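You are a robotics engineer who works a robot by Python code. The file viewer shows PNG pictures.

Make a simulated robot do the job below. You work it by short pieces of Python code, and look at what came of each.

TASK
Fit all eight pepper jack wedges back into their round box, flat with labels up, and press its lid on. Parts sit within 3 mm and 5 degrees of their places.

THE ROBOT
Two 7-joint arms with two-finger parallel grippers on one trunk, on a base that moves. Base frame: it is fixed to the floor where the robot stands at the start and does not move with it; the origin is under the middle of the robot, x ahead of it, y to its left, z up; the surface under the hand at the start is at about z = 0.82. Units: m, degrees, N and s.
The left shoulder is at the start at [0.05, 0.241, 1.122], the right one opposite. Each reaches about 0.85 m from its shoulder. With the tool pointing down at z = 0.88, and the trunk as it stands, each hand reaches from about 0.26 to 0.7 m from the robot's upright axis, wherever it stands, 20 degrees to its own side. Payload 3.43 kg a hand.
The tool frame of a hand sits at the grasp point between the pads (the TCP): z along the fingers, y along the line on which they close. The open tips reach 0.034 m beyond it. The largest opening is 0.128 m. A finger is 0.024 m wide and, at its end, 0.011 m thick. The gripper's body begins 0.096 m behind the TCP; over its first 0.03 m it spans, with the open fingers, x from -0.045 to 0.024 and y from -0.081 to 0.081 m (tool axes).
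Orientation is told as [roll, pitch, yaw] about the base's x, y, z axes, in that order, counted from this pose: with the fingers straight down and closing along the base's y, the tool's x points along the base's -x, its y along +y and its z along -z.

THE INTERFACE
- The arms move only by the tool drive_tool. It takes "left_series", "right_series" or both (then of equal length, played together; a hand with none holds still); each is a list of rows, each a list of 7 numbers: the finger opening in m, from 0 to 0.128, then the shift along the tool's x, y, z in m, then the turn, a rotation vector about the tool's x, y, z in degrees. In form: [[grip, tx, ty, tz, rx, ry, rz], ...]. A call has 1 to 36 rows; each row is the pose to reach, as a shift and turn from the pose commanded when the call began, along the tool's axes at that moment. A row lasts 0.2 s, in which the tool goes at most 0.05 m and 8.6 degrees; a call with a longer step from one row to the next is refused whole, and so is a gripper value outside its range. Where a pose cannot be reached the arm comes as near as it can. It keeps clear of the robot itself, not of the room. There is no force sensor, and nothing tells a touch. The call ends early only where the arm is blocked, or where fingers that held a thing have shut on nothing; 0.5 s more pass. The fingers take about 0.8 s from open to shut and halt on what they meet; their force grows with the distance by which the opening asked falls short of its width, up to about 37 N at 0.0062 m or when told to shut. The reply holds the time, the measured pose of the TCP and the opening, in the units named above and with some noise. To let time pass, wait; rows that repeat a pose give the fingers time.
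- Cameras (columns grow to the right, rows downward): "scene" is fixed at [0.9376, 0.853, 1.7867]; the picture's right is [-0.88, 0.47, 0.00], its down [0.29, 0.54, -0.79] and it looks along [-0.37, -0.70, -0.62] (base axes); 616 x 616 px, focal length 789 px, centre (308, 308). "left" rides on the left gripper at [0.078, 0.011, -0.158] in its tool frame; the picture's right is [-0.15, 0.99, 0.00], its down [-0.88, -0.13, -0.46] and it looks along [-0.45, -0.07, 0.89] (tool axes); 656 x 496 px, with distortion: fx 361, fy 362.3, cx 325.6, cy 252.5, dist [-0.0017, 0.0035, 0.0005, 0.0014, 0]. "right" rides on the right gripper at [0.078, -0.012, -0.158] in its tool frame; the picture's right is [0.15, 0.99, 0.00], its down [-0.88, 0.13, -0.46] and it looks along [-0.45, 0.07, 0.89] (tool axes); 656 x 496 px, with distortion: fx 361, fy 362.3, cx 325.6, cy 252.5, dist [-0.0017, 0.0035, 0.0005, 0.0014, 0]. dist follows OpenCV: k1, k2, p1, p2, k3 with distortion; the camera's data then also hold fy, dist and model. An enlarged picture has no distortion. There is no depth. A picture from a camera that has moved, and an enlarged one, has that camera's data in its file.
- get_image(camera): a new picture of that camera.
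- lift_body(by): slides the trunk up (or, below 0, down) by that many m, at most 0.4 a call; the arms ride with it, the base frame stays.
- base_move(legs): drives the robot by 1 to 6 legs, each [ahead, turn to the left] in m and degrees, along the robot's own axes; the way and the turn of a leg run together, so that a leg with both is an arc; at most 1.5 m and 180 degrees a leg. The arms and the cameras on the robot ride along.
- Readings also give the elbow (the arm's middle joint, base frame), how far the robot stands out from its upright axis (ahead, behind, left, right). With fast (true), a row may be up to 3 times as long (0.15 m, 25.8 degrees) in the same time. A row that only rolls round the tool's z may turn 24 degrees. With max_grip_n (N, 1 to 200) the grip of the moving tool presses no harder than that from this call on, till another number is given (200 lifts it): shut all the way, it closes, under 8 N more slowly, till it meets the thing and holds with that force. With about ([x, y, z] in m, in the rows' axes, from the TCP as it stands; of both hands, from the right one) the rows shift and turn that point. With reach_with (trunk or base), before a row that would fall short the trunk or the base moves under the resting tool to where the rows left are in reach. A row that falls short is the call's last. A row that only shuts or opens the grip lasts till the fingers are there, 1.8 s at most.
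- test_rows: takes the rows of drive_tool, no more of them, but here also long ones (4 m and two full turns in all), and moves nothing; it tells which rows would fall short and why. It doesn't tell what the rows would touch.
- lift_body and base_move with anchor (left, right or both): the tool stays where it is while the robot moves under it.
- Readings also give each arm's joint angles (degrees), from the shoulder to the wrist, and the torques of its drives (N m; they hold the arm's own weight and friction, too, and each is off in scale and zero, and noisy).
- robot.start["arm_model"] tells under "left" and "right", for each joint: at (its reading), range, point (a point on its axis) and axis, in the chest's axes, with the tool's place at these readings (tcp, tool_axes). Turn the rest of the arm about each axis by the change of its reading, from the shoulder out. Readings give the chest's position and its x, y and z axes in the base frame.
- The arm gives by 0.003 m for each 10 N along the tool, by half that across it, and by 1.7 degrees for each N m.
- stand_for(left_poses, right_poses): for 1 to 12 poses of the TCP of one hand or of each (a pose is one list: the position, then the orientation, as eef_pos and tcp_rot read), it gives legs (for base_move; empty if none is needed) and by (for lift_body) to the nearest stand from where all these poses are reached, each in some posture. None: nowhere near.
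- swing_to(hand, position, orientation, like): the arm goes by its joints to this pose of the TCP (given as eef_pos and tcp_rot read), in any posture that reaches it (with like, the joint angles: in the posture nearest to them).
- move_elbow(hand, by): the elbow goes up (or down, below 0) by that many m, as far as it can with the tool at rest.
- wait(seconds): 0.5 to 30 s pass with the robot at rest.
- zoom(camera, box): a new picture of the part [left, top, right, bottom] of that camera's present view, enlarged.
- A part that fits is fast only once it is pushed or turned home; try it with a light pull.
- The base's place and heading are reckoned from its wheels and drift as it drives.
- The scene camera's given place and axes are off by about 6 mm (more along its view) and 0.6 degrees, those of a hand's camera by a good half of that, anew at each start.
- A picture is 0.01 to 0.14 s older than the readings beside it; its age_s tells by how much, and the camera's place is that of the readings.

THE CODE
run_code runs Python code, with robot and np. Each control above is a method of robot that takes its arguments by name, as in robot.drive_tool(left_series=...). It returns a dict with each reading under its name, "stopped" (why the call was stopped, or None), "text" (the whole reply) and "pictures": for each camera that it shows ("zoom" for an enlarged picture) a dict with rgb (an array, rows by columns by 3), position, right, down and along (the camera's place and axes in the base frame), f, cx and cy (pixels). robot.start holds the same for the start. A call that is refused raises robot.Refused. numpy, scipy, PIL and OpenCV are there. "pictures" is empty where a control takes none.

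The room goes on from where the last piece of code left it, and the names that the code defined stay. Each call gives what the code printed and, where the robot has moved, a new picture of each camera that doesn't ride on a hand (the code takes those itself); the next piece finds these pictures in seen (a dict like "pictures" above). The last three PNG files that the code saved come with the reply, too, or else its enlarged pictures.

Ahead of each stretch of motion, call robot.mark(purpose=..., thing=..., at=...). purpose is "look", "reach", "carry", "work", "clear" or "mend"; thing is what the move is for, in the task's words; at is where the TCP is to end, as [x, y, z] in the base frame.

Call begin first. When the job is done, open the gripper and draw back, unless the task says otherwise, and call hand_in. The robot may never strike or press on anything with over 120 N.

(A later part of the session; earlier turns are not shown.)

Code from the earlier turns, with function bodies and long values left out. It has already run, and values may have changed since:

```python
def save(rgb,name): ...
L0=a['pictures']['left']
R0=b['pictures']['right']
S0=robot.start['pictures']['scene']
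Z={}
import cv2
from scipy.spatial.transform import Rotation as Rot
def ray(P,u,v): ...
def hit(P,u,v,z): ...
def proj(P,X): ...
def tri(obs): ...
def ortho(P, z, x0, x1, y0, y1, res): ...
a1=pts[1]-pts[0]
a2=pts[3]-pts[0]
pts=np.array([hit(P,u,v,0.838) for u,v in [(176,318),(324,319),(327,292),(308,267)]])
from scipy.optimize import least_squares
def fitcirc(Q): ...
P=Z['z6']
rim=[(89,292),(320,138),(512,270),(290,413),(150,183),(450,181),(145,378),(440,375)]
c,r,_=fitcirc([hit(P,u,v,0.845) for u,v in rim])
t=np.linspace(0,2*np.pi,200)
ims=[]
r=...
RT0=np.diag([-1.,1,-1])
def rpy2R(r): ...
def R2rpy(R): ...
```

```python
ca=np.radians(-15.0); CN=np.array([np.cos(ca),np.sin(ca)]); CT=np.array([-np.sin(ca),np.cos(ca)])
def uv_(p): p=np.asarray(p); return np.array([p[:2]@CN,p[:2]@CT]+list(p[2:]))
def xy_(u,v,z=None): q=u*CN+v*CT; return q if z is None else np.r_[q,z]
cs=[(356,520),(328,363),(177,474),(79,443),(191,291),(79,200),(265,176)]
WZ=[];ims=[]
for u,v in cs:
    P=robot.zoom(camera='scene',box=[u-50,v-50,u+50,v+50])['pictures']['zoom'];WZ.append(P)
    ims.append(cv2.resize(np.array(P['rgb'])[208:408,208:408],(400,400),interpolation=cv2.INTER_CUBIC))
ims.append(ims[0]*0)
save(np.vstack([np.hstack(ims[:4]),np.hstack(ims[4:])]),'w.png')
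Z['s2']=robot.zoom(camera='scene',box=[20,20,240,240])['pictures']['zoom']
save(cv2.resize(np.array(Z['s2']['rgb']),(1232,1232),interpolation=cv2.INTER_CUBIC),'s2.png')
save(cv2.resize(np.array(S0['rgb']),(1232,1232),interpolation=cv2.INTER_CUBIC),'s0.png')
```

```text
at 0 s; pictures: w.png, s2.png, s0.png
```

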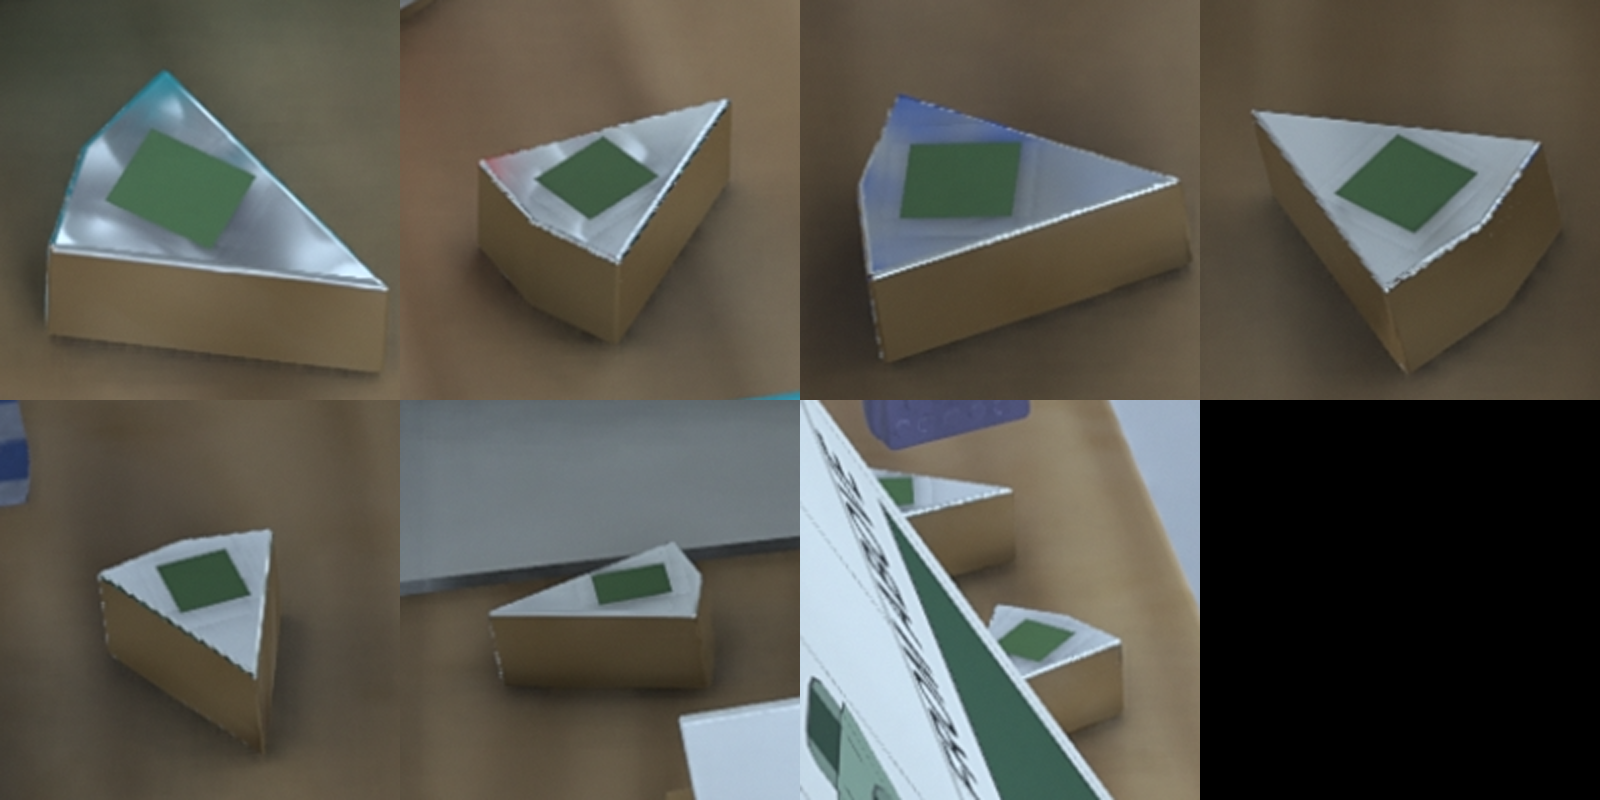

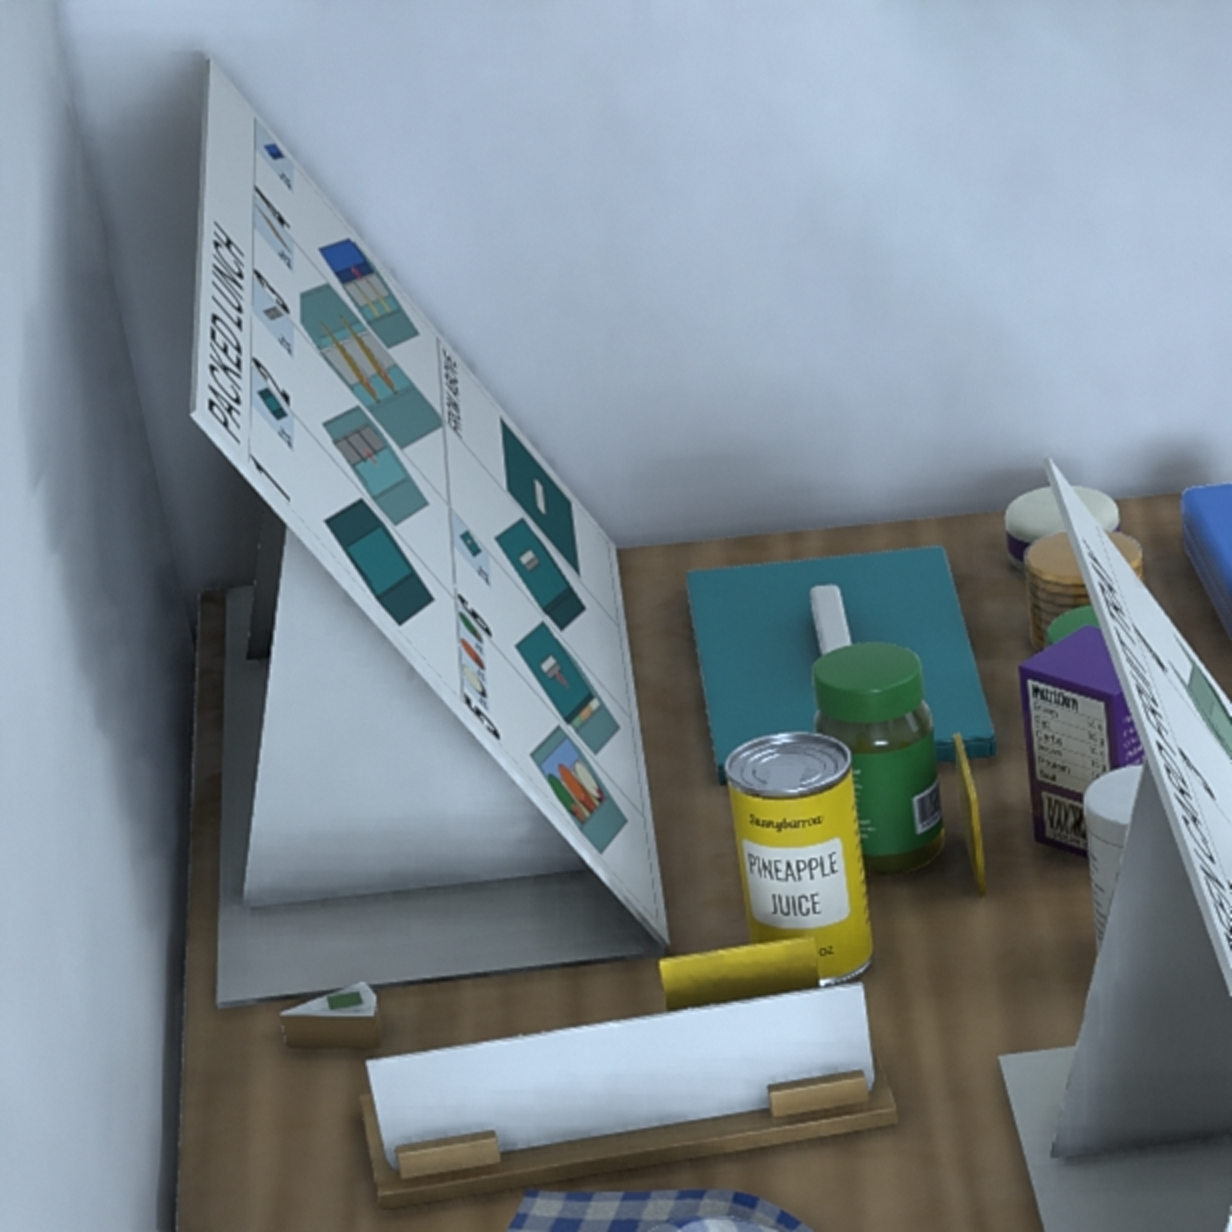

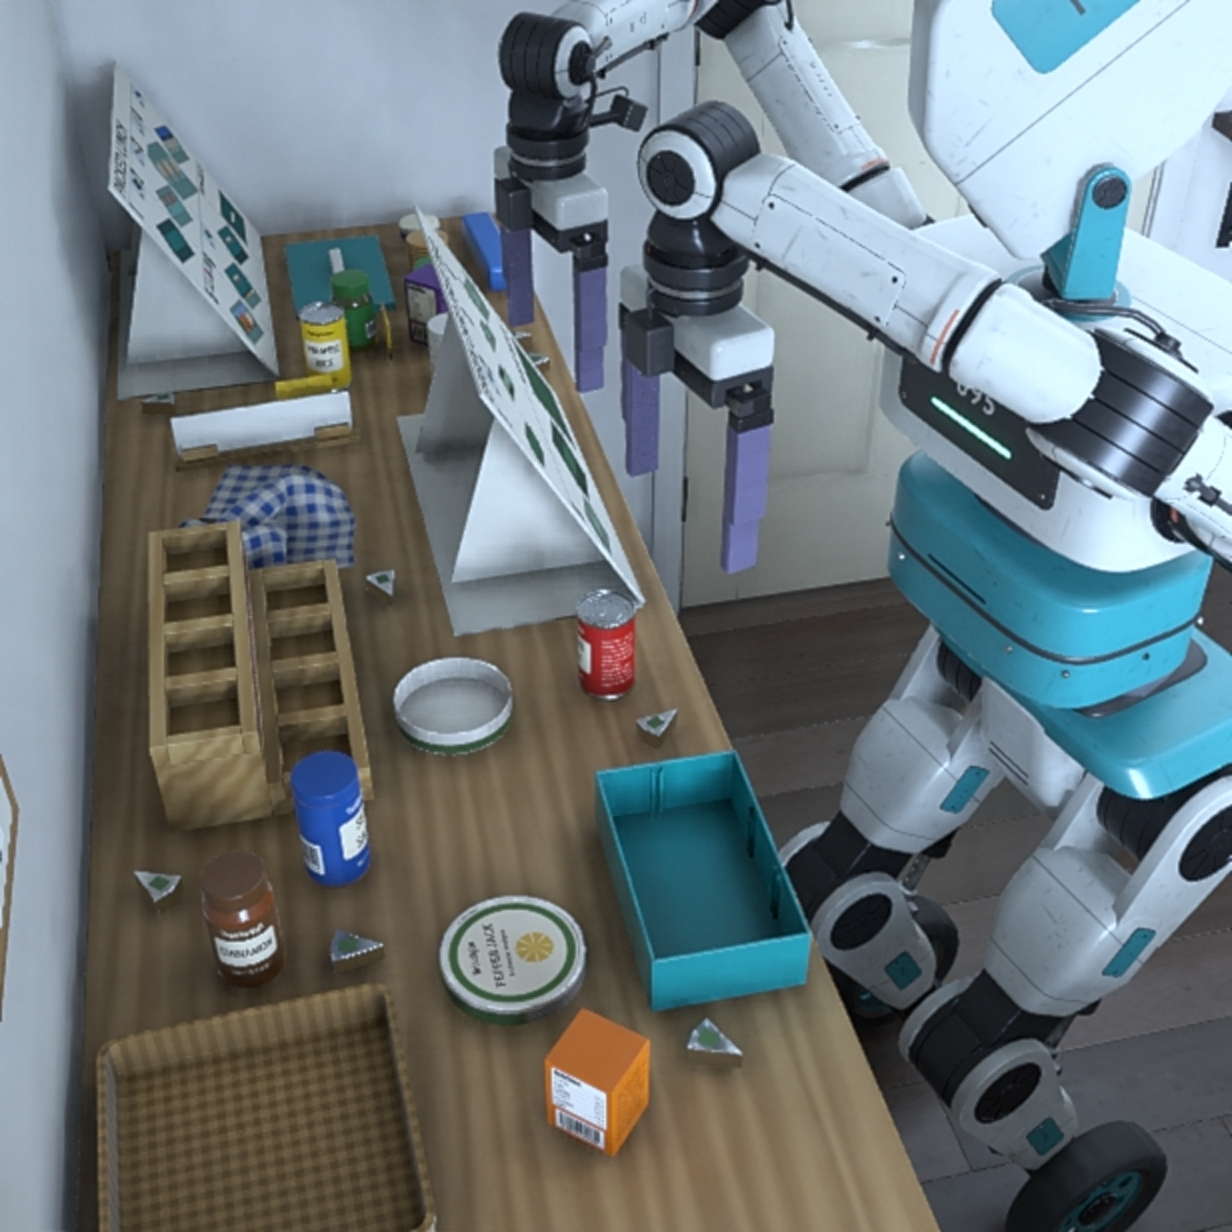

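```python
WR=0.040; WA=np.radians(21.75); WH=0.016
def wpts(x,y,th):  # tip at x,y ; th = direction tip->arc (deg)
    t=np.radians(th); return np.array([[x,y]]+[[x+WR*np.cos(t+a),y+WR*np.sin(t+a)] for a in (-WA,0,WA)])
def wz(i,u,v,z=0.836): return hit(WZ[i],208+(u%400)/2,208+(v%400)/2,z)
W={}
for i,(tip,c1,c2) in enumerate([((389,289),(165,69),(51,248)),((730,100),(479,161),(618,265)),((1180,180),(899,95),(872,279)),((1252,111),(1541,143),(1386,293)),((257,679),(98,576),(271,531)),((488,615),(696,617),(674,542))]):
    t=wz(i,*tip);a=wz(i,*c1);b=wz(i,*c2);m=(a+b)/2-t
    W[i+1]=np.array([t[0],t[1],np.degrees(np.arctan2(m[1],m[0]))]);print(i+1,W[i+1],np.linalg.norm(a-t),np.linalg.norm(b-t),np.linalg.norm(a-b))
a=wz(6,997,605);b=wz(6,1122,642);d=(b-a)[:2];d/=np.linalg.norm(d);n=np.array([-d[1],d[0]]);m=wz(6,1072,614)
if (m-a)[:2]@n<0:n=-n
t=((a+b)/2)[:2]-n*0.037;W[7]=np.array([*t,np.degrees(np.arctan2(n[1],n[0]))]);print(W[7],np.linalg.norm(a-b))
t=wz(6,1013,491);a=wz(6,875,469)-t;b=wz(6,906,517)-t;n=a/np.linalg.norm(a)+b/np.linalg.norm(b);W[8]=np.array([t[0],t[1],np.degrees(np.arctan2(n[1],n[0]))]);print(W[8])
for k in W:
    c=W[k][:2]+0.026*np.array([np.cos(np.radians(W[k][2])),np.sin(np.radians(W[k][2]))]);print(k,'centre uv',uv_(c),'tip->arc (counter)',W[k][2]+15)
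def s0(u,v,z=0.82): return uv_(hit(S0,u/2,v/2,z))
def s2(u,v,z=0.82): return uv_(hit(Z['s2'],u/2,v/2,z))
def hgt(P,top,base):
    o,d=ray(P,*top);b=xy_(*base[:2]);s=(b-o[:2])@d[:2]/(d[:2]@d[:2]);return (o+s*d)[2]
def onv(P,u,v,vv):
    o,d=ray(P,u,v);s=(vv-o[:2]@CT)/(d[:2]@CT);return uv_(o+s*d)
def onu(P,u,v,uu):
    o,d=ray(P,u,v);s=(uu-o[:2]@CN)/(d[:2]@CN);return uv_(o+s*d)
print('sign2 base',s2(218,1007),s2(664,953),'top',onv(Z['s2'],192/2,414/2,s2(218,1007)[1]))
print('back edge',s2(187,1000),s2(177,1200),s0(88,900),s0(80,1200))
print('card',s2(380,1206),s2(897,1121),s2(362,1097,0.828),'top',onv(Z['s2'],367/2,1061/2,-0.56),onv(Z['s2'],863/2,985/2,-0.56),onv(Z['s2'],367/2,1061/2,-0.54))
print('sign1',s0(455,635),s0(640,607),s0(398,417),'top',onv(S0,240,198,s0(455,635)[1]),onv(S0,207.5,102,s0(398,417)[1]))
for n,b,t in [('can',(607,680),(606,606)),('salt',(337,858),(325,778)),('cinn',(250,955),(235,877)),('pine',(328,378),(322,313)),('teal',(656,1010),(651,961)),('teal2',(804,982),(810,932)),('orange',(615,1152),(614,1090)),('rackU',(170,829),(152,752)),('rackL',(371,797),(368,770)),('purple',(412,340),(406,280))]:
    B=s0(*b);print(n,B,hgt(S0,(t[0]/2,t[1]/2),B))
print('teal top',[s0(*q,0.87) for q in [(596,772),(734,752),(810,932),(651,961)]])
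print('orange top',[s0(*q,0.89) for q in [(586,1010),(651,1036),(614,1090),(546,1062)]])
print('basket top',[s0(*q,0.87) for q in [(392,985),(98,1048),(436,1225)]])
print('rackL top',[s0(*q,0.86) for q in [(336,561),(368,770)]])
print('white can', s2(1135,795,0.92),s2(1135,795,0.90))
print('frame',[onu(S0,u/2,v/2,0.905) for u,v in [(0,755),(18,810),(2,1015)]])
print('box',uv_([0.561,-0.178]),'lid',uv_([0.636,0.113]))
```

```text
1 [  0.5284   0.2748 -58.0412] 0.04015249841675238 0.03982366565413094 0.02961416397312285
2 [ 0.3846 -0.0739 14.388 ] 0.03956273222720105 0.03997259149486644 0.03005987312437511
3 [  0.7208   0.0582 -26.3402] 0.039635130793692006 0.03966643164604422 0.02955379321326704
4 [  0.8716  -0.1076 121.9985] 0.03965820258915987 0.04021537688396873 0.02965139259243074
5 [  0.5508  -0.3572 -93.1494] 0.040371700274819594 0.04038254802204344 0.029699013142559835
6 [  0.6753  -0.8486 173.3971] 0.0401375526428128 0.04060446346028285 0.03052472116684443
[   0.2394   -0.7105 -148.6397] 0.02997048449538472
[  0.1919  -0.7849 -23.23  ]
1 centre uv [0.4583 0.3844] tip->arc (counter) -43.041163714725634
2 centre uv [0.4133 0.0409] tip->arc (counter) 29.38803272953699
3 centre uv [0.7067 0.2377] tip->arc (counter) -11.340242302523833
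4 centre uv [0.8508 0.1394] tip->arc (counter) 136.9985004016947
5 centre uv [ 0.6298 -0.2279] tip->arc (counter) -78.14936038856729
6 centre uv [ 0.8462 -0.6487] tip->arc (counter) 188.39705546610932
7 centre uv [ 0.3972 -0.6432] tip->arc (counter) -133.63969607390572
8 centre uv [ 0.4142 -0.7122] tip->arc (counter) -8.230024680410153
sign2 base [ 0.901  -0.6864  0.82  ] [ 0.7109 -0.6909  0.82  ] top [ 0.8612 -0.6864  1.0839]
back edge [ 0.9142 -0.6955  0.82  ] [ 0.9141 -0.532   0.82  ] [0.9087 0.1293 0.82  ] [0.9048 0.4044 0.82  ]
card [ 0.8342 -0.5092  0.82  ] [ 0.6248 -0.5279  0.82  ] [ 0.8396 -0.5829  0.828 ] top [ 0.8327 -0.56    0.8577] [ 0.631  -0.56    0.8671] [ 0.8308 -0.54    0.8691]
sign1 [ 0.5699 -0.1448  0.82  ] [ 0.3827 -0.1481  0.82  ] [ 0.5761 -0.5705  0.82  ] top [ 0.5311 -0.1448  1.083 ] [ 0.5353 -0.5705  1.0824]
can [ 0.4396 -0.0452  0.82  ] 0.9083991166380324
salt [0.7084 0.1278 0.82  ] 0.9117114534701304
cinn [0.7836 0.216  0.82  ] 0.9082188887035114
pine [ 0.6494 -0.6828  0.82  ] 0.9081571079738842
teal [0.4875 0.3378 0.82  ] 0.87637212308987
teal2 [0.3704 0.3375 0.82  ] 0.8777713653081687
orange [0.5445 0.4491 0.82  ] 0.8913166236485439
rackU [0.8437 0.0626 0.82  ] 0.9086323958546502
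rackL [0.6734 0.0621 0.82  ] 0.8520846501716244
purple [ 0.5363 -0.7575  0.82  ] 0.9037417669424965
teal top [array([0.4872, 0.1263, 0.87  ]), array([0.3677, 0.1285, 0.87  ]), array([0.3675, 0.3313, 0.87  ]), array([0.4905, 0.3316, 0.87  ])]
orange top [array([0.5495, 0.3797, 0.89  ]), array([0.5105, 0.4112, 0.89  ]), array([0.545 , 0.4481, 0.89  ]), array([0.585 , 0.4161, 0.89  ])]
basket top [array([0.6792, 0.3112, 0.87  ]), array([0.8857, 0.3204, 0.87  ]), array([0.6736, 0.5068, 0.87  ])]
rackL top [array([ 0.6734, -0.2385,  0.86  ]), array([0.673 , 0.0706, 0.86  ])]
white can [ 0.5089 -0.5993  0.92  ] [ 0.5048 -0.6378  0.9   ]
frame [array([0.905 , 0.2537, 1.0923]), array([0.905 , 0.2537, 1.0428]), array([0.905 , 0.418 , 1.0347])]
box [ 0.588  -0.0267] lid [0.5851 0.2738]
at 0 s; pictures: none, as the robot has not moved
```

```python
from scipy.spatial import cKDTree
from scipy.interpolate import PchipInterpolator
from scipy.ndimage import gaussian_filter1d, map_coordinates
RC=Rot.from_euler('z',-15,degrees=True).as_matrix()  # counter->base
def grid(u0,u1,v0,v1,z0,z1,s=0.005):
    g=[np.linspace(a,b,max(1,int(abs(b-a)/s)+2) if a!=b else 1) for a,b in ((u0,u1),(v0,v1),(z0,z1))]
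    return np.stack(np.meshgrid(*g,indexing='ij'),-1).reshape(-1,3)
def shell(u0,u1,v0,v1,z0,z1,s=0.005):
    return np.vstack([grid(u0,u0,v0,v1,z0,z1,s),grid(u1,u1,v0,v1,z0,z1,s),grid(u0,u1,v0,v0,z0,z1,s),grid(u0,u1,v1,v1,z0,z1,s),grid(u0,u1,v0,v1,z1,z1,s),grid(u0,u1,v0,v1,z0,z0,s)])
def cyl(u,v,r,z0,z1):
    t=np.linspace(0,2*np.pi,40);o=[np.c_[u+r*np.cos(t),v+r*np.sin(t),np.full(40,z)] for z in np.linspace(z0,z1,20)]
    o+=[np.c_[u+q*np.cos(t),v+q*np.sin(t),np.full(40,z1)] for q in np.linspace(0,r,6)];return np.vstack(o)
def board(u0,u1,v0,v1):
    g=grid(0,0.3,v0,v1,0,0);return np.c_[u0+(u1-u0)*g[:,0]/0.3,g[:,1],0.823+0.262*g[:,0]/0.3]
OB=dict(sign1=np.vstack([board(0.380,0.533,-0.573,-0.141),grid(0.5,0.556,-0.22,-0.22,0.82,0.92)]),sign2=board(0.709,0.863,-1.11,-0.684),
 wall=grid(0.915,0.915,-1.12,0.7,0.82,1.5,0.008),wall2=grid(-0.8,0.9,-1.13,-1.13,0.6,1.6,0.02),frame=shell(0.895,0.915,0.24,0.5,1.03,1.3,0.01),
 card=shell(0.625,0.84,-0.575,-0.52,0.82,0.87),can=cyl(0.44,-0.045,0.029,0.82,0.91),salt=cyl(0.708,0.128,0.027,0.82,0.913),cinn=cyl(0.784,0.216,0.026,0.82,0.91),pine=cyl(0.649,-0.683,0.029,0.82,0.91),
 white=cyl(0.505,-0.625,0.035,0.82,0.92),purple=shell(0.47,0.54,-0.80,-0.70,0.82,0.91),teal=shell(0.366,0.491,0.126,0.339,0.82,0.879),orange=cyl(0.548,0.414,0.038,0.82,0.893),
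 basket=shell(0.675,0.89,0.308,0.6,0.82,0.875),rackL=shell(0.673,0.76,-0.245,0.065,0.82,0.856),rackU=shell(0.76,0.845,-0.245,0.065,0.82,0.91),cloth=shell(0.64,0.83,-0.5,-0.26,0.82,0.865))
KD={k:cKDTree(v@RC.T) for k,v in OB.items()}
def handpts(h,g):
    sy=0.012 if h=='left' else -0.012
    return np.vstack([shell(-.012,.012,g/2,g/2+.011,0,.034),shell(-.012,.012,-g/2-.011,-g/2,0,.034),shell(-.012,.012,g/2,g/2+.016,-.096,0,.008),shell(-.012,.012,-g/2-.016,-g/2,-.096,0,.008),
      shell(-.026,.026,-.081,.081,-.155,-.096,.008),shell(-.046,0,-.022,.022,-.155,-.096,.008),cyl(0,0,.042,-.155,-.28),shell(.03,.102,sy-.018,sy+.018,-.19,-.148,.008)])
def clear(h,p,R,g):
    Q=handpts(h,g)@R.T+p
    return {k:t.query(Q,distance_upper_bound=0.15)[0].min() for k,t in KD.items()}
def armclear(r,h):
    e=np.array(r[h+'_elbow']);w=np.array(r[h+'_eef_pos'])-0.236*rpy2R(r[h+'_tcp_rot'])[:,2]
    Q=np.linspace(e,w,40);d={k:t.query(Q)[0].min()-0.04 for k,t in KD.items()};k=min(d,key=d.get);return k,round(d[k],3)
def Rpsi(psi,tilt=0):
    # psi: counter-frame heading of -tool x ; tilt>0 leans the hand toward the camera side
    return Rot.from_euler('z',psi-15,degrees=True).as_matrix()@Rot.from_euler('y',-tilt,degrees=True).as_matrix()@RT0
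ST=dict(robot.start)
CMD={h:dict(p=np.array(ST[h+'_eef_pos']),psi=15.0,tilt=0.0,g=0.128) for h in ('left','right')}
def path(h,wps,v=0.045,w=8.0,n=None,smooth=0.07):
    # wps: list of dicts (p,psi,tilt,g); missing keys are interpolated
    c=CMD[h];P=[c['p']]
    for q in wps:P.append(np.array(q.get('p',P[-1]),float))
    P=np.array(P);s=np.r_[0,np.cumsum(np.linalg.norm(np.diff(P,axis=0),axis=1)+1e-4)];s/=s[-1]
    t=np.linspace(0,1,601);cols=[np.interp(t,s,P[:,i]) for i in range(3)]
    for k in ('psi','tilt','g'):
        ii=[0]+[i+1 for i,q in enumerate(wps) if k in q];vals=[c[k]]+[q[k] for q in wps if k in q]
        cols.append(np.interp(t,s[ii],vals))
    X=np.array(cols).T
    if len(wps)>1 and smooth:
        E=np.vstack([2*X[0]-X[:0:-1],X,2*X[-1]-X[-2::-1]]);X=gaussian_filter1d(E,smooth*600,axis=0)[600:1201]
    D=np.diff(X,axis=0);cost=np.maximum.reduce([np.linalg.norm(D[:,:3],axis=1)/v,np.hypot(D[:,3],D[:,4])/w,np.abs(D[:,5])/0.03])+1e-7
    T=np.r_[0,np.cumsum(cost)]
    N=n or int(np.ceil(T[-1]+2.01))
    wts=np.minimum(1,np.minimum(np.arange(1,N+1),np.arange(N,0,-1))/3.0);tt=np.cumsum(wts)/wts.sum()*T[-1]
    return np.array([np.interp(tt,T,X[:,i]) for i in range(6)]).T
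def rows(h,X):
    c=CMD[h];R0_=Rpsi(c['psi'],c['tilt'])
    return [[float(np.clip(x[5],0,0.128))]+(R0_.T@(x[:3]-c['p'])).tolist()+Rot.from_matrix(R0_.T@Rpsi(x[3],x[4])).as_rotvec(degrees=True).tolist() for x in X]
def check(h,X,test=True,gmin=0.0):
    m={}
    for i,x in enumerate(X):
        for k,d in clear(h,x[:3],Rpsi(x[3],x[4]),max(x[5],gmin)).items():
            if d<m.get(k,(0.06,0))[0]: m[k]=(round(float(d),3),i)
    print(h,len(X),'rows; clearance',m)
    if test: print(robot.test_rows(**{h+'_series':rows(h,X)[:36]})['text'])
def show(r,hs=('left','right')):
    for h in hs: print(h,r[h+'_eef_pos'],r[h+'_tcp_rot'],'w',r[h+'_width'],'err mm',((np.array(r[h+'_eef_pos'])-CMD[h]['p'])*1000).round(1),'q',r[h+'_joint angles'],'elbow',r[h+'_elbow'],armclear(r,h))
    print('t',r['time'],'stopped',r['stopped'],'chest',r['chest position'],'base',r['robot x, y, heading'])
def go(Xs,**kw):
    global ST
    r=robot.drive_tool(**{h+'_series':rows(h,X) for h,X in Xs.items()},**kw);ST=r
    for h,X in Xs.items(): x=X[-1];CMD[h]=dict(p=x[:3].copy(),psi=x[3],tilt=x[4],g=x[5])
    show(r,list(Xs))
    if r['stopped']: print(r['text'])
    return r
def wat(k,s,z): t=np.radians(W[k][2]);return np.array([W[k][0]+s*np.cos(t),W[k][1]+s*np.sin(t),z])
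for h,k,psi in [('right',2,29),('right',5,-78),('right',7,-134),('right',8,-188),('left',1,137)]:
    p=wat(k,0.02,0.858);X=path(h,[dict(p=p+[0,0,0.25],psi=psi,g=0.05),dict(p=p)])
    print('--',k);check(h,X)
```

```text
-- 2
right 13 rows; clearance {'sign1': (0.049, 0), 'can': (0.018, 10), 'teal': (0.046, 11)}
right hand would fall short: row 6, 7, 8, 9, 10, 11, 12, 13 (row 6: joint 2 at its end (1 is at the shoulder); short by 0.039 m and 2.0 degrees; another posture of the arm reaches the last pose; with reach_with the robot looks for a place from which the rows are in reach)
-- 5
right 19 rows; clearance {'sign1': (0.001, 7), 'rackL': (0.003, 18), 'cloth': (0.031, 17)}
every row is in reach
-- 7
right 26 rows; clearance {'sign1': (0.009, 25), 'white': (0.039, 23), 'purple': (0.045, 25)}
every row is in reach
-- 8
right 32 rows; clearance {'sign1': (0.034, 9), 'purple': (0.048, 31), 'white': (0.043, 31)}
right hand would fall short: row 24 (row 24: joint 6, 7 at its end (1 is at the shoulder); short by 0.013 m and 226.0 degrees; another posture of the arm reaches the last pose; with reach_with the robot looks for a place from which the rows are in reach)
-- 1
left 22 rows; clearance {'teal': (0.012, 21), 'orange': (0.019, 21)}
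every row is in reach
at 0 s; pictures: scene
```

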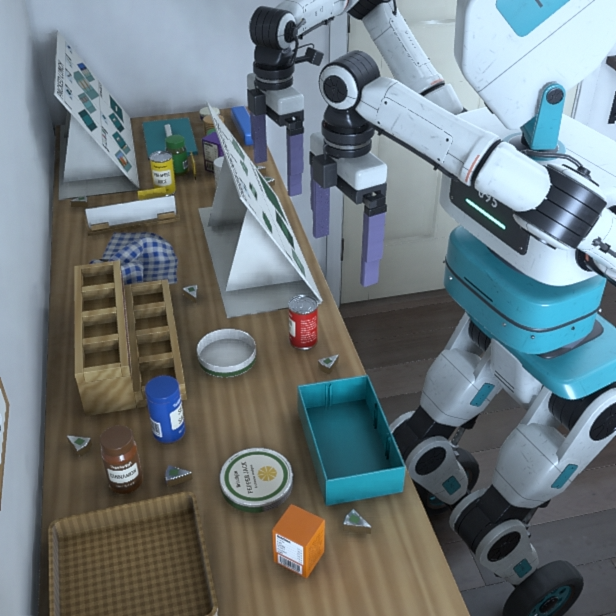

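```python
AM=robot.start['arm_model']
def fk(h,q):
    m=AM[h];R=np.eye(3);t=np.zeros(3);pts=[]
    for i in range(7):
        a=np.array(m['axis'][i]);a=a/np.linalg.norm(a);p=np.array(m['point'][i]);pts.append(R@p+t)
        Ri=Rot.from_rotvec(a*np.radians(q[i]-m['at'][i])).as_matrix();t=R@(p-Ri@p)+t;R=R@Ri
    return R@np.array(m['tcp'])+t,R@np.array(m['tool_axes']).T,pts
def ik(h,p,R,sw,chest=(0,0,1.1215),hd=0,q0=None):
    Rb=Rot.from_euler('z',hd,degrees=True).as_matrix();pc=Rb.T@(np.array(p)-chest);Rc=Rb.T@R
    sg=1 if h=='left' else -1;s=np.array([0.05,sg*0.2411,0]);w=pc-0.236*Rc[:,2];d=w-s;L=np.linalg.norm(d);d/=L
    up=np.array([0,0,1.])-d*d[2];up/=np.linalg.norm(up);out=sg*np.cross(up,d);e=np.cos(np.radians(sw))*up+np.sin(np.radians(sw))*out
    a=(0.3106**2-0.3007**2+L*L)/(2*L);E=s+a*d+np.sqrt(max(0.3106**2-a*a,0))*e
    def f(q):
        P,RR,pts=fk(h,q);return np.r_[(P-pc)*10,Rot.from_matrix(RR@Rc.T).as_rotvec(),(pts[3]-E)*1]
    best=None;rg=np.array(AM[h]['range']).T.copy();rg[:,6]=[-200,200]
    for q7 in (-120,0,120):
        qq=np.array(q0 if q0 is not None else [120,20,-sg*90,70,-sg*50,70,0],float);qq[6]=q7
        r=least_squares(f,qq,bounds=rg,max_nfev=60)
        if best is None or r.cost<best.cost-1e-7:best=r
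    return best.x.round(0),round(best.cost,5),round(L,3),Rb@E+chest
print(fk('right',AM['right']['at'])[0])
BOX=np.array([0.561,-0.178])
for nm,p,psi in [('w2hi',wat(2,.02,1.1),29),('w2',wat(2,.02,.858),29),('box',np.r_[BOX+[0.025,0],.86],10),('w5',wat(5,.02,.858),-78),('w7',wat(7,.02,.858),-134),('w8',wat(8,.02,.858),-188)]:
    for sw in (10,35,60):
        print(nm,sw,ik('right',p,Rpsi(psi),sw,chest=(0,0,1.21)))
```

```text
[ 0.3829 -0.302   0.0004]
w2hi 10 (array([126., -23., 147.,  73.,  60., 111., 143.]), np.float64(0.48778), np.float64(0.413), array([ 0.1896, -0.2167,  1.4864]))
w2hi 35 (array([125., -23., 147.,  71.,  60., 112., 144.]), np.float64(0.48959), np.float64(0.413), array([ 0.2392, -0.2927,  1.4509]))
w2hi 60 (array([124., -23., 147.,  69.,  59., 113., 146.]), np.float64(0.49344), np.float64(0.413), array([ 0.2877, -0.3423,  1.3824]))
w2 10 (array([ 90., -23., 147.,  48.,  55.,  94., 154.]), np.float64(0.36855), np.float64(0.41), array([ 0.3073, -0.1597,  1.3639]))
w2 35 (array([  87.,  -23.,  147.,   38.,   50.,   98., -197.]), np.float64(0.36861), np.float64(0.41), array([ 0.3373, -0.2458,  1.3279]))
w2 60 (array([  70.,  -23.,   21.,    2.,  154.,  115., -170.]), np.float64(0.34646), np.float64(0.41), array([ 0.3479, -0.3143,  1.2585]))
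box 10 (array([ 101.,  -23.,  147.,   57.,   47.,   57., -190.]), np.float64(0.00549), np.float64(0.552), array([ 0.3526, -0.2285,  1.2788]))
box 35 (array([ 101.,  -22.,  147.,   55.,   46.,   59., -189.]), np.float64(0.01157), np.float64(0.552), array([ 0.3543, -0.2813,  1.2574]))
box 60 (array([ 100.,  -21.,  147.,   53.,   45.,   60., -188.]), np.float64(0.01837), np.float64(0.552), array([ 0.3502, -0.3206,  1.2163]))
w5 10 (array([ 105.,   -2.,  147.,   66.,   44.,   52., -126.]), np.float64(0.00604), np.float64(0.531), array([ 0.3298, -0.3446,  1.2965]))
w5 35 (array([ 104.,   -1.,  147.,   65.,   44.,   53., -126.]), np.float64(0.01389), np.float64(0.531), array([ 0.3086, -0.4016,  1.272 ]))
w5 60 (array([ 104.,   -1.,  147.,   64.,   44.,   54., -126.]), np.float64(0.02315), np.float64(0.531), array([ 0.2867, -0.4416,  1.2247]))
w7 10 (array([148.,  65., 135.,  70., -15.,  42., -93.]), np.float64(0.0), np.float64(0.523), array([ 0.1239, -0.5282,  1.3027]))
w7 35 (array([170.,  72., 130.,  70., -40.,  48., -79.]), np.float64(0.00014), np.float64(0.523), array([ 0.0623, -0.5441,  1.2772]))
w7 60 (array([170.,  73., 131.,  68., -41.,  49., -79.]), np.float64(0.00344), np.float64(0.523), array([ 0.0149, -0.5492,  1.2279]))
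w8 10 (array([117.,  69., 147.,  43.,   9.,  57., -55.]), np.float64(0.00046), np.float64(0.586), array([ 0.1218, -0.5423,  1.2349]))
w8 35 (array([170.,  87., 147.,  43., 126., -64., 147.]), np.float64(0.00035), np.float64(0.586), array([ 0.0876, -0.5492,  1.2208]))
w8 60 (array([170.,  87., 147.,  43., 126., -64., 147.]), np.float64(0.00028), np.float64(0.586), array([ 0.0616, -0.551 ,  1.1936]))
at 0 s; pictures: none, as the robot has not moved
```

```python
def rod(a,t):
    K=np.array([[0,-a[2],a[1]],[a[2],0,-a[0]],[-a[1],a[0],0]]);return np.eye(3)+np.sin(t)*K+(1-np.cos(t))*K@K
for h in AM:
    AM[h]['ax']=np.array(AM[h]['axis'])/np.linalg.norm(AM[h]['axis'],axis=1)[:,None];AM[h]['pt']=np.array(AM[h]['point'])
def fk(h,q,axes=False):
    m=AM[h];R=np.eye(3);t=np.zeros(3);pts=[];ax=[]
    for i in range(7):
        p=m['pt'][i];pts.append(R@p+t);ax.append(R@m['ax'][i])
        Ri=rod(m['ax'][i],np.radians(q[i]-m['at'][i]));t=R@(p-Ri@p)+t;R=R@Ri
    return (R@np.array(m['tcp'])+t,R@np.array(m['tool_axes']).T,pts)+((ax,) if axes else ())
for h in AM:
    P,RR,pts,ax=fk(h,np.zeros(7),True);print(h,P);print(np.c_[pts,ax].round(3));print(RR.round(2))
```

```text
left [ 0.0499  0.2411 -0.846 ]
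[[ 0.05   0.177  0.     0.    -1.     0.   ]
 [ 0.05   0.241  0.     1.     0.    -0.   ]
 [ 0.05   0.241 -0.093  0.     0.     1.   ]
 [ 0.07   0.241 -0.31  -0.    -1.     0.   ]
 [ 0.05   0.241 -0.406 -0.     0.     1.   ]
 [ 0.05   0.241 -0.61  -0.    -1.     0.   ]
 [ 0.05   0.241 -0.665 -0.     0.     1.   ]]
[[-1. -0.  0.]
 [-0.  1. -0.]
 [-0. -0. -1.]]
right [ 0.0499 -0.241  -0.8459]
[[ 0.05  -0.177  0.     0.    -1.     0.   ]
 [ 0.05  -0.241  0.    -1.     0.     0.   ]
 [ 0.05  -0.241 -0.093 -0.     0.    -1.   ]
 [ 0.07  -0.241 -0.31  -0.    -1.    -0.   ]
 [ 0.05  -0.241 -0.406 -0.     0.    -1.   ]
 [ 0.05  -0.241 -0.61  -0.    -1.    -0.   ]
 [ 0.05  -0.241 -0.665 -0.     0.    -1.   ]]
[[-1.  0. -0.]
 [ 0.  1.  0.]
 [ 0.  0. -1.]]
at 0 s; pictures: none, as the robot has not moved
```

```python
def ik(h,p,R,sw,chest=(0,0,1.1215),hd=0,q0=(120,20,-110,70,-50,70,0)):
    Rb=Rot.from_euler('z',hd,degrees=True).as_matrix();pc=Rb.T@(np.array(p)-chest);Rc=Rb.T@R
    sg=1 if h=='left' else -1;s=np.array([0.05,sg*0.2411,0]);w=pc-0.236*Rc[:,2];d=w-s;L=np.linalg.norm(d);d/=L
    up=np.array([0,0,1.])-d*d[2];up/=np.linalg.norm(up);out=sg*np.cross(up,d);e=np.cos(np.radians(sw))*up+np.sin(np.radians(sw))*out
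    a=(0.3106**2-0.3007**2+L*L)/(2*L);E=s+a*d+np.sqrt(max(0.3106**2-a*a,0))*e
    def f(q):
        P,RR,pts=fk(h,q);return np.r_[(P-pc)*30,3*Rot.from_matrix(RR@Rc.T).as_rotvec(),(pts[3]-E)*1]
    rg=np.array(AM[h]['range']).T.copy();rg[:,6]=[-400,400];best=None
    for q7 in (-120,0,120):
        qq=np.array(q0,float);qq[6]=q7;r=least_squares(f,qq,bounds=rg,max_nfev=80)
        if best is None or r.cost<best.cost-1e-7:best=r
    q=best.x;q[6]=(q[6]+180)%360-180;pts=fk(h,q)[2];e=Rb@pts[3]+chest;w=Rb@pts[5]+chest
    Q=np.vstack([np.linspace(e,w,40),np.linspace(e,Rb@s+chest,40)]);dd={k:t.query(Q)[0].min()-0.04 for k,t in KD.items()};k=min(dd,key=dd.get)
    return '%s cost %.4f L %.3f elbow %s %s %.3f'%(q.round(0),best.cost,L,e.round(3),k,dd[k])
for nm,p,psi in [('w2hi',wat(2,.02,1.1),29),('w2',wat(2,.02,.858),29),('box',np.r_[BOX+[0.025,0],.86],10),('box-80',np.r_[BOX+[0.0,-0.025],.86],-80),('w5',wat(5,.02,.858),-78),('w7',wat(7,.02,.858),-134),('w8',wat(8,.02,.858),-188)]:
    for sw in (10,35,60):
        print(nm,sw,ik('right',p,Rpsi(psi),sw,chest=(0,0,1.22)))
```

```text
w2hi 10 [ 154.    0. -147.  103.  -17.   55. -154.] cost 0.0002 L 0.410 elbow [ 0.203 -0.23   1.49 ] sign1 0.293
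w2hi 35 [ 144.   12. -133.  103.  -38.   63. -137.] cost 0.0000 L 0.410 elbow [ 0.243 -0.292  1.458] sign1 0.292
w2hi 60 [ 127.   22. -112.  103.  -58.   78. -123.] cost 0.0000 L 0.410 elbow [ 0.29  -0.342  1.389] sign1 0.272
w2 10 [ 116.   -0. -147.  102.  -62.   34. -121.] cost 0.0034 L 0.413 elbow [ 0.337 -0.23   1.338] can 0.154
w2 35 [ 114.    3. -145.  102.  -67.   36. -118.] cost 0.0000 L 0.413 elbow [ 0.34  -0.243  1.33 ] can 0.153
w2 60 [ 100.   16. -126.  102.  -86.   56. -112.] cost 0.0000 L 0.413 elbow [ 0.349 -0.312  1.262] sign1 0.121
box 10 [ 101.    9. -147.   58.  -44.   54. -148.] cost 0.0016 L 0.554 elbow [ 0.356 -0.28   1.26 ] sign1 0.055
box 35 [ 101.    9. -147.   58.  -44.   54. -148.] cost 0.0000 L 0.554 elbow [ 0.356 -0.28   1.26 ] sign1 0.055
box 60 [  92.   18. -123.   58.  -69.   64. -140.] cost 0.0000 L 0.554 elbow [ 0.351 -0.319  1.22 ] sign1 0.034
box-80 10 [ 104.   15. -147.   68.  -49.   50.  -54.] cost 0.0026 L 0.527 elbow [ 0.347 -0.312  1.277] sign1 0.037
box-80 35 [ 104.   15. -147.   68.  -49.   50.  -54.] cost 0.0000 L 0.527 elbow [ 0.347 -0.312  1.277] sign1 0.037
box-80 60 [  95.   24. -124.   68.  -72.   62.  -47.] cost 0.0000 L 0.527 elbow [ 0.339 -0.354  1.232] sign1 0.020
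w5 10 [ 104.   36. -147.   66.  -54.   53.  -75.] cost 0.0033 L 0.533 elbow [ 0.305 -0.413  1.264] sign1 0.025
w5 35 [ 104.   36. -147.   66.  -54.   53.  -75.] cost 0.0001 L 0.533 elbow [ 0.305 -0.413  1.264] sign1 0.025
w5 60 [  95.   43. -126.   66.  -72.   62.  -69.] cost 0.0000 L 0.533 elbow [ 0.288 -0.44   1.228] sign1 0.015
w7 10 [-34. 114. -43.  69. -15.  42. -93.] cost 0.0000 L 0.525 elbow [ 0.125 -0.53   1.305] sign1 0.095
w7 35 [ -2. 104. -53.  69. -47.  49. -75.] cost 0.0000 L 0.525 elbow [ 0.064 -0.546  1.28 ] sign1 0.095
w7 60 [ 66. 100. -99.  69. -73.  62. -67.] cost 0.0000 L 0.525 elbow [ 0.017 -0.55   1.232] sign1 0.095
w8 10 [ 104.   88. -147.   39.  -54.   65.  -35.] cost 0.0015 L 0.588 elbow [ 0.076 -0.55   1.209] sign1 0.138
w8 35 [ 105.   88. -147.   39.  -54.   65.  -34.] cost 0.0002 L 0.588 elbow [ 0.075 -0.551  1.209] sign1 0.138
w8 60 [-11.  88. -21.  39. -65.  68. -32.] cost 0.0000 L 0.588 elbow [ 0.065 -0.551  1.197] sign1 0.138
at 0 s; pictures: none, as the robot has not moved
```

```python
def slot(al,s=0.025,z=0.865): t=np.radians(al-15);return np.r_[BOX+s*np.array([np.cos(t),np.sin(t)]),z]
def tcp_at(tip,psi,tilt): return np.array(tip)-0.034*Rpsi(psi,tilt)[:,2]
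def ev(st,items,sws):
    ch=xy_(st[0],st[1],st[3])
    for nm,p,psi,tl in items:
        c=clear('left',p,Rpsi(psi,tl),0.045);print(nm,{k:round(float(v),3) for k,v in c.items() if v<0.05})
        for sw in sws: print('   ',sw,ik('left',p,Rpsi(psi,tl),sw,chest=ch,hd=st[2]-15))
ev((0.075,-0.01,-30,1.21),[('a100',slot(100),100,0),('w1',wat(1,.02,.858),137,0),('a-80',slot(-80),100,0),('w3',wat(3,.02,.858),169,0),('a10',slot(10),190,0),('w5',wat(5,.02,.858),102,0),('a190',slot(190),10,0),
   ('w4',tcp_at(wat(4,.026,.832),159,-22),159,-22),('a145',tcp_at(slot(145,.03,.85),167,-22),167,-22),('lid',np.array([.636,.113,.858]),90,0)],(35,70))
print()
ev((0.07,-0.29,-65,1.21),[('w7',wat(7,.02,.858),46,0),('a325',slot(325),145,0),('w8',wat(8,.02,.858),172,0),('a55',slot(55),235,0),('w6',tcp_at(wat(6,.02,.834),115,-30),115,-30),('a235',tcp_at(slot(235,.025,.85),160,-30),160,-30),('w5',wat(5,.02,.858),102,0)],(-10,35))
```

```text
a100 {}
    35 [ 115.   38. -147.  105.  -77.   47.    2.] cost 0.0013 L 0.402 elbow [0.57  0.07  1.302] sign1 0.108
    70 [  98.   50. -121.  105.  -92.   65.    4.] cost 0.0000 L 0.402 elbow [0.585 0.118 1.229] sign1 0.109
w1 {'teal': 0.013, 'orange': 0.021}
    35 [ 31. 125. -88. 123. -87.  32. -15.] cost 0.0000 L 0.325 elbow [0.406 0.353 1.347] orange 0.170
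    70 [  81.  130. -111.  123. -101.   64.  -18.] cost 0.0000 L 0.325 elbow [0.321 0.413 1.231] orange 0.170
a-80 {'rackL': 0.042}
    35 [ 114.   28. -147.   97.  -68.   45.   -1.] cost 0.0004 L 0.433 elbow [0.557 0.016 1.307] sign1 0.068
    70 [  96.   42. -118.   97.  -89.   65.    4.] cost 0.0000 L 0.433 elbow [0.584 0.07  1.225] sign1 0.069
w3 {'salt': 0.041, 'cinn': 0.05, 'basket': 0.029}
    35 [ 116.   71. -147.   84.  -77.   59.   24.] cost 0.0032 L 0.481 elbow [0.556 0.235 1.243] cinn 0.153
    70 [  99.   76. -123.   84.  -85.   66.   25.] cost 0.0000 L 0.481 elbow [0.55  0.251 1.213] cinn 0.154
a10 {'rackL': 0.043}
    35 [ 114.   33. -147.   97.  -69.   47.   85.] cost 0.0007 L 0.436 elbow [0.566 0.044 1.301] sign1 0.104
    70 [  96.   46. -119.   97.  -88.   66.   89.] cost 0.0000 L 0.436 elbow [0.586 0.094 1.225] sign1 0.104
w5 {'sign1': 0.032, 'rackL': 0.005, 'cloth': 0.031}
    35 [  99.   -1. -145.   51.  -42.   58.  -15.] cost 0.0000 L 0.567 elbow [ 0.481 -0.124  1.242] sign1 0.037
    70 [  88.    8. -113.   51.  -77.   71.   -7.] cost 0.0000 L 0.567 elbow [ 0.512 -0.094  1.189] sign1 0.032
a190 {}
    35 [ 115.   32. -147.  106.  -76.   45.  -83.] cost 0.0008 L 0.399 elbow [0.562 0.038 1.311] sign1 0.075
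    70 [  97.   45. -120.  106.  -92.   65.  -80.] cost 0.0000 L 0.399 elbow [0.585 0.092 1.23 ] sign1 0.075
w4 {'wall': 0.038, 'salt': 0.036, 'cinn': 0.019, 'rackU': 0.039}
    35 [ 105.   52. -147.   66.  -64.   33.   12.] cost 0.0004 L 0.533 elbow [0.583 0.136 1.246] frame 0.113
    70 [  87.   61. -112.   66.  -88.   46.   17.] cost 0.0000 L 0.533 elbow [0.579 0.171 1.194] frame 0.113
a145 {'can': 0.046}
    35 [ 117.   39. -147.  129. -125.   54.  117.] cost 0.0028 L 0.298 elbow [0.569 0.076 1.307] sign1 0.127
    70 [ 101.   51. -127.  129. -127.   68.  105.] cost 0.0000 L 0.298 elbow [0.585 0.126 1.236] sign1 0.128
lid {}
    35 [-23. 120. -26. 111. -73.  35. -49.] cost 0.0000 L 0.379 elbow [0.521 0.248 1.337] orange 0.188
    70 [ 51.  98. -77. 111. -95.  64. -45.] cost 0.0000 L 0.379 elbow [0.484 0.336 1.228] orange 0.188

w7 {'sign1': 0.034, 'white': 0.04, 'purple': 0.045}
    -10 [ 114.   16. -147.   98.  -64.   41.  -11.] cost 0.0153 L 0.432 elbow [ 0.36  -0.572  1.315] sign1 0.088
    35 [ 114.   16. -147.   98.  -64.   41.  -11.] cost 0.0001 L 0.432 elbow [ 0.361 -0.571  1.315] sign1 0.087
a325 {'rackL': 0.034}
    -10 [ -3. 127. -98. 113.  33.  18. -96.] cost 0.0000 L 0.372 elbow [ 0.495 -0.268  1.381] sign1 0.083
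    35 [  50.  138. -112.  113.  -73.   35.  -10.] cost 0.0000 L 0.372 elbow [ 0.428 -0.099  1.343] sign1 0.086
w8 {'white': 0.043, 'purple': 0.048}
    -10 [ 108.    8. -147.   77.  -50.   47.  100.] cost 0.0088 L 0.502 elbow [ 0.321 -0.594  1.29 ] sign1 0.104
    35 [ 108.    8. -147.   77.  -50.   47.  100.] cost 0.0000 L 0.502 elbow [ 0.322 -0.594  1.29 ] sign1 0.103
a55 {'rackL': 0.034}
    -10 [   4.  126. -107.  109.   29.   20.   -8.] cost 0.0000 L 0.386 elbow [ 0.493 -0.243  1.377] sign1 0.106
    35 [  53.  140. -116.  109.  -69.   36.   71.] cost 0.0000 L 0.386 elbow [ 0.414 -0.084  1.339] sign1 0.112
w6 {'sign2': 0.029, 'wall': 0.008, 'card': 0.032}
    -10 [  94.   46. -147.   42.  -24.   32.  -32.] cost 0.0026 L 0.584 elbow [ 0.49  -0.489  1.207] wall 0.080
    35 [  94.   46. -147.   42.  -24.   32.  -32.] cost 0.0000 L 0.584 elbow [ 0.49  -0.488  1.208] wall 0.080
a235 {'sign1': 0.038, 'can': 0.03}
    -10 [  28.  133. -137.  129.  -76.  -39.    1.] cost 0.0000 L 0.298 elbow [ 0.453 -0.16   1.381] sign1 0.118
    35 [  45.  147. -138.  129.  -77.  -20.   -8.] cost 0.0059 L 0.298 elbow [ 0.383 -0.089  1.379] sign1 0.118
w5 {'sign1': 0.032, 'rackL': 0.005, 'cloth': 0.031}
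    -10 [ -36.  139.  -54.  120.   49.   12. -125.] cost 0.0000 L 0.340 elbow [ 0.476 -0.405  1.384] sign1 0.055
    35 [ 19. 120. -74. 120. -83.  33. -12.] cost 0.0000 L 0.340 elbow [ 0.504 -0.217  1.345] sign1 0.053
at 0 s; pictures: none, as the robot has not moved
```

```python
LOG=[]
def zoomat(cam,X,P=None,size=110):
    P=P or robot.get_image(camera=cam)['pictures'][cam]
    u,v=proj(P,X)[0];H,Wd=P['rgb'].shape[:2];sh=size*H/Wd
    l=float(np.clip(u-size/2,0,Wd-size));t=float(np.clip(v-sh/2,0,H-sh))
    return robot.zoom(camera=cam,box=[int(round(l)),int(round(t)),int(round(l+size)),int(round(t+sh))])['pictures']['zoom']
def snap(tag,targets={}):
    P=robot.get_image(camera='left')['pictures']['left']
    e=dict(tag=tag,full=P,p=np.array(ST['left_eef_pos']),R=rpy2R(ST['left_tcp_rot']),w=ST['left_width'],cmd=dict(CMD['left']))
    for k,(X,size) in targets.items(): e[k]=zoomat('left',X,P,size)
    LOG.append(e);return e
LOG.append(dict(tag='start',full=L0,p=np.array(ST['left_eef_pos']),R=rpy2R(ST['left_tcp_rot']),w=ST['left_width'],cmd=dict(CMD['left']),wd=Z['lz2']))
p=wat(2,0.02,0.97)
X=path('left',[dict(p=p,psi=29.4,g=0.046)]);check('left',X)
robot.mark(purpose='reach',thing='pepper jack wedge',at=wat(2,0.02,0.859).tolist())
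go({'left':X})
def tipc(): return np.array(ST['left_eef_pos'])+0.034*rpy2R(ST['left_tcp_rot'])[:,2]
e=snap('w2a',dict(wd=(wat(2,.022,.834),110),f=(tipc(),140),box=(np.r_[BOX,0.84],200)))
save(e['full']['rgb'],'a.png');save(np.hstack([e['wd']['rgb'],e['f']['rgb']]),'b.png')
```

```text
left 7 rows; clearance {'can': (0.036, 6)}
every row is in reach
left [0.4041, -0.0698, 0.9669] [-0.1, 0.1, 14.5] w 0.0457 err mm [ 0.1 -0.9 -3.1] q [114.0, -0.2, -102.6, 84.4, -64.4, 80.8, -85.8] elbow [0.3336, 0.2209, 1.2403] ('sign1', np.float64(0.208))
t 1.9 stopped None chest [-0.0, 0.0004, 1.1222] base [-0.0026, -0.0022, -0.1]
at 2 s; pictures: scene, a.png, b.png
```

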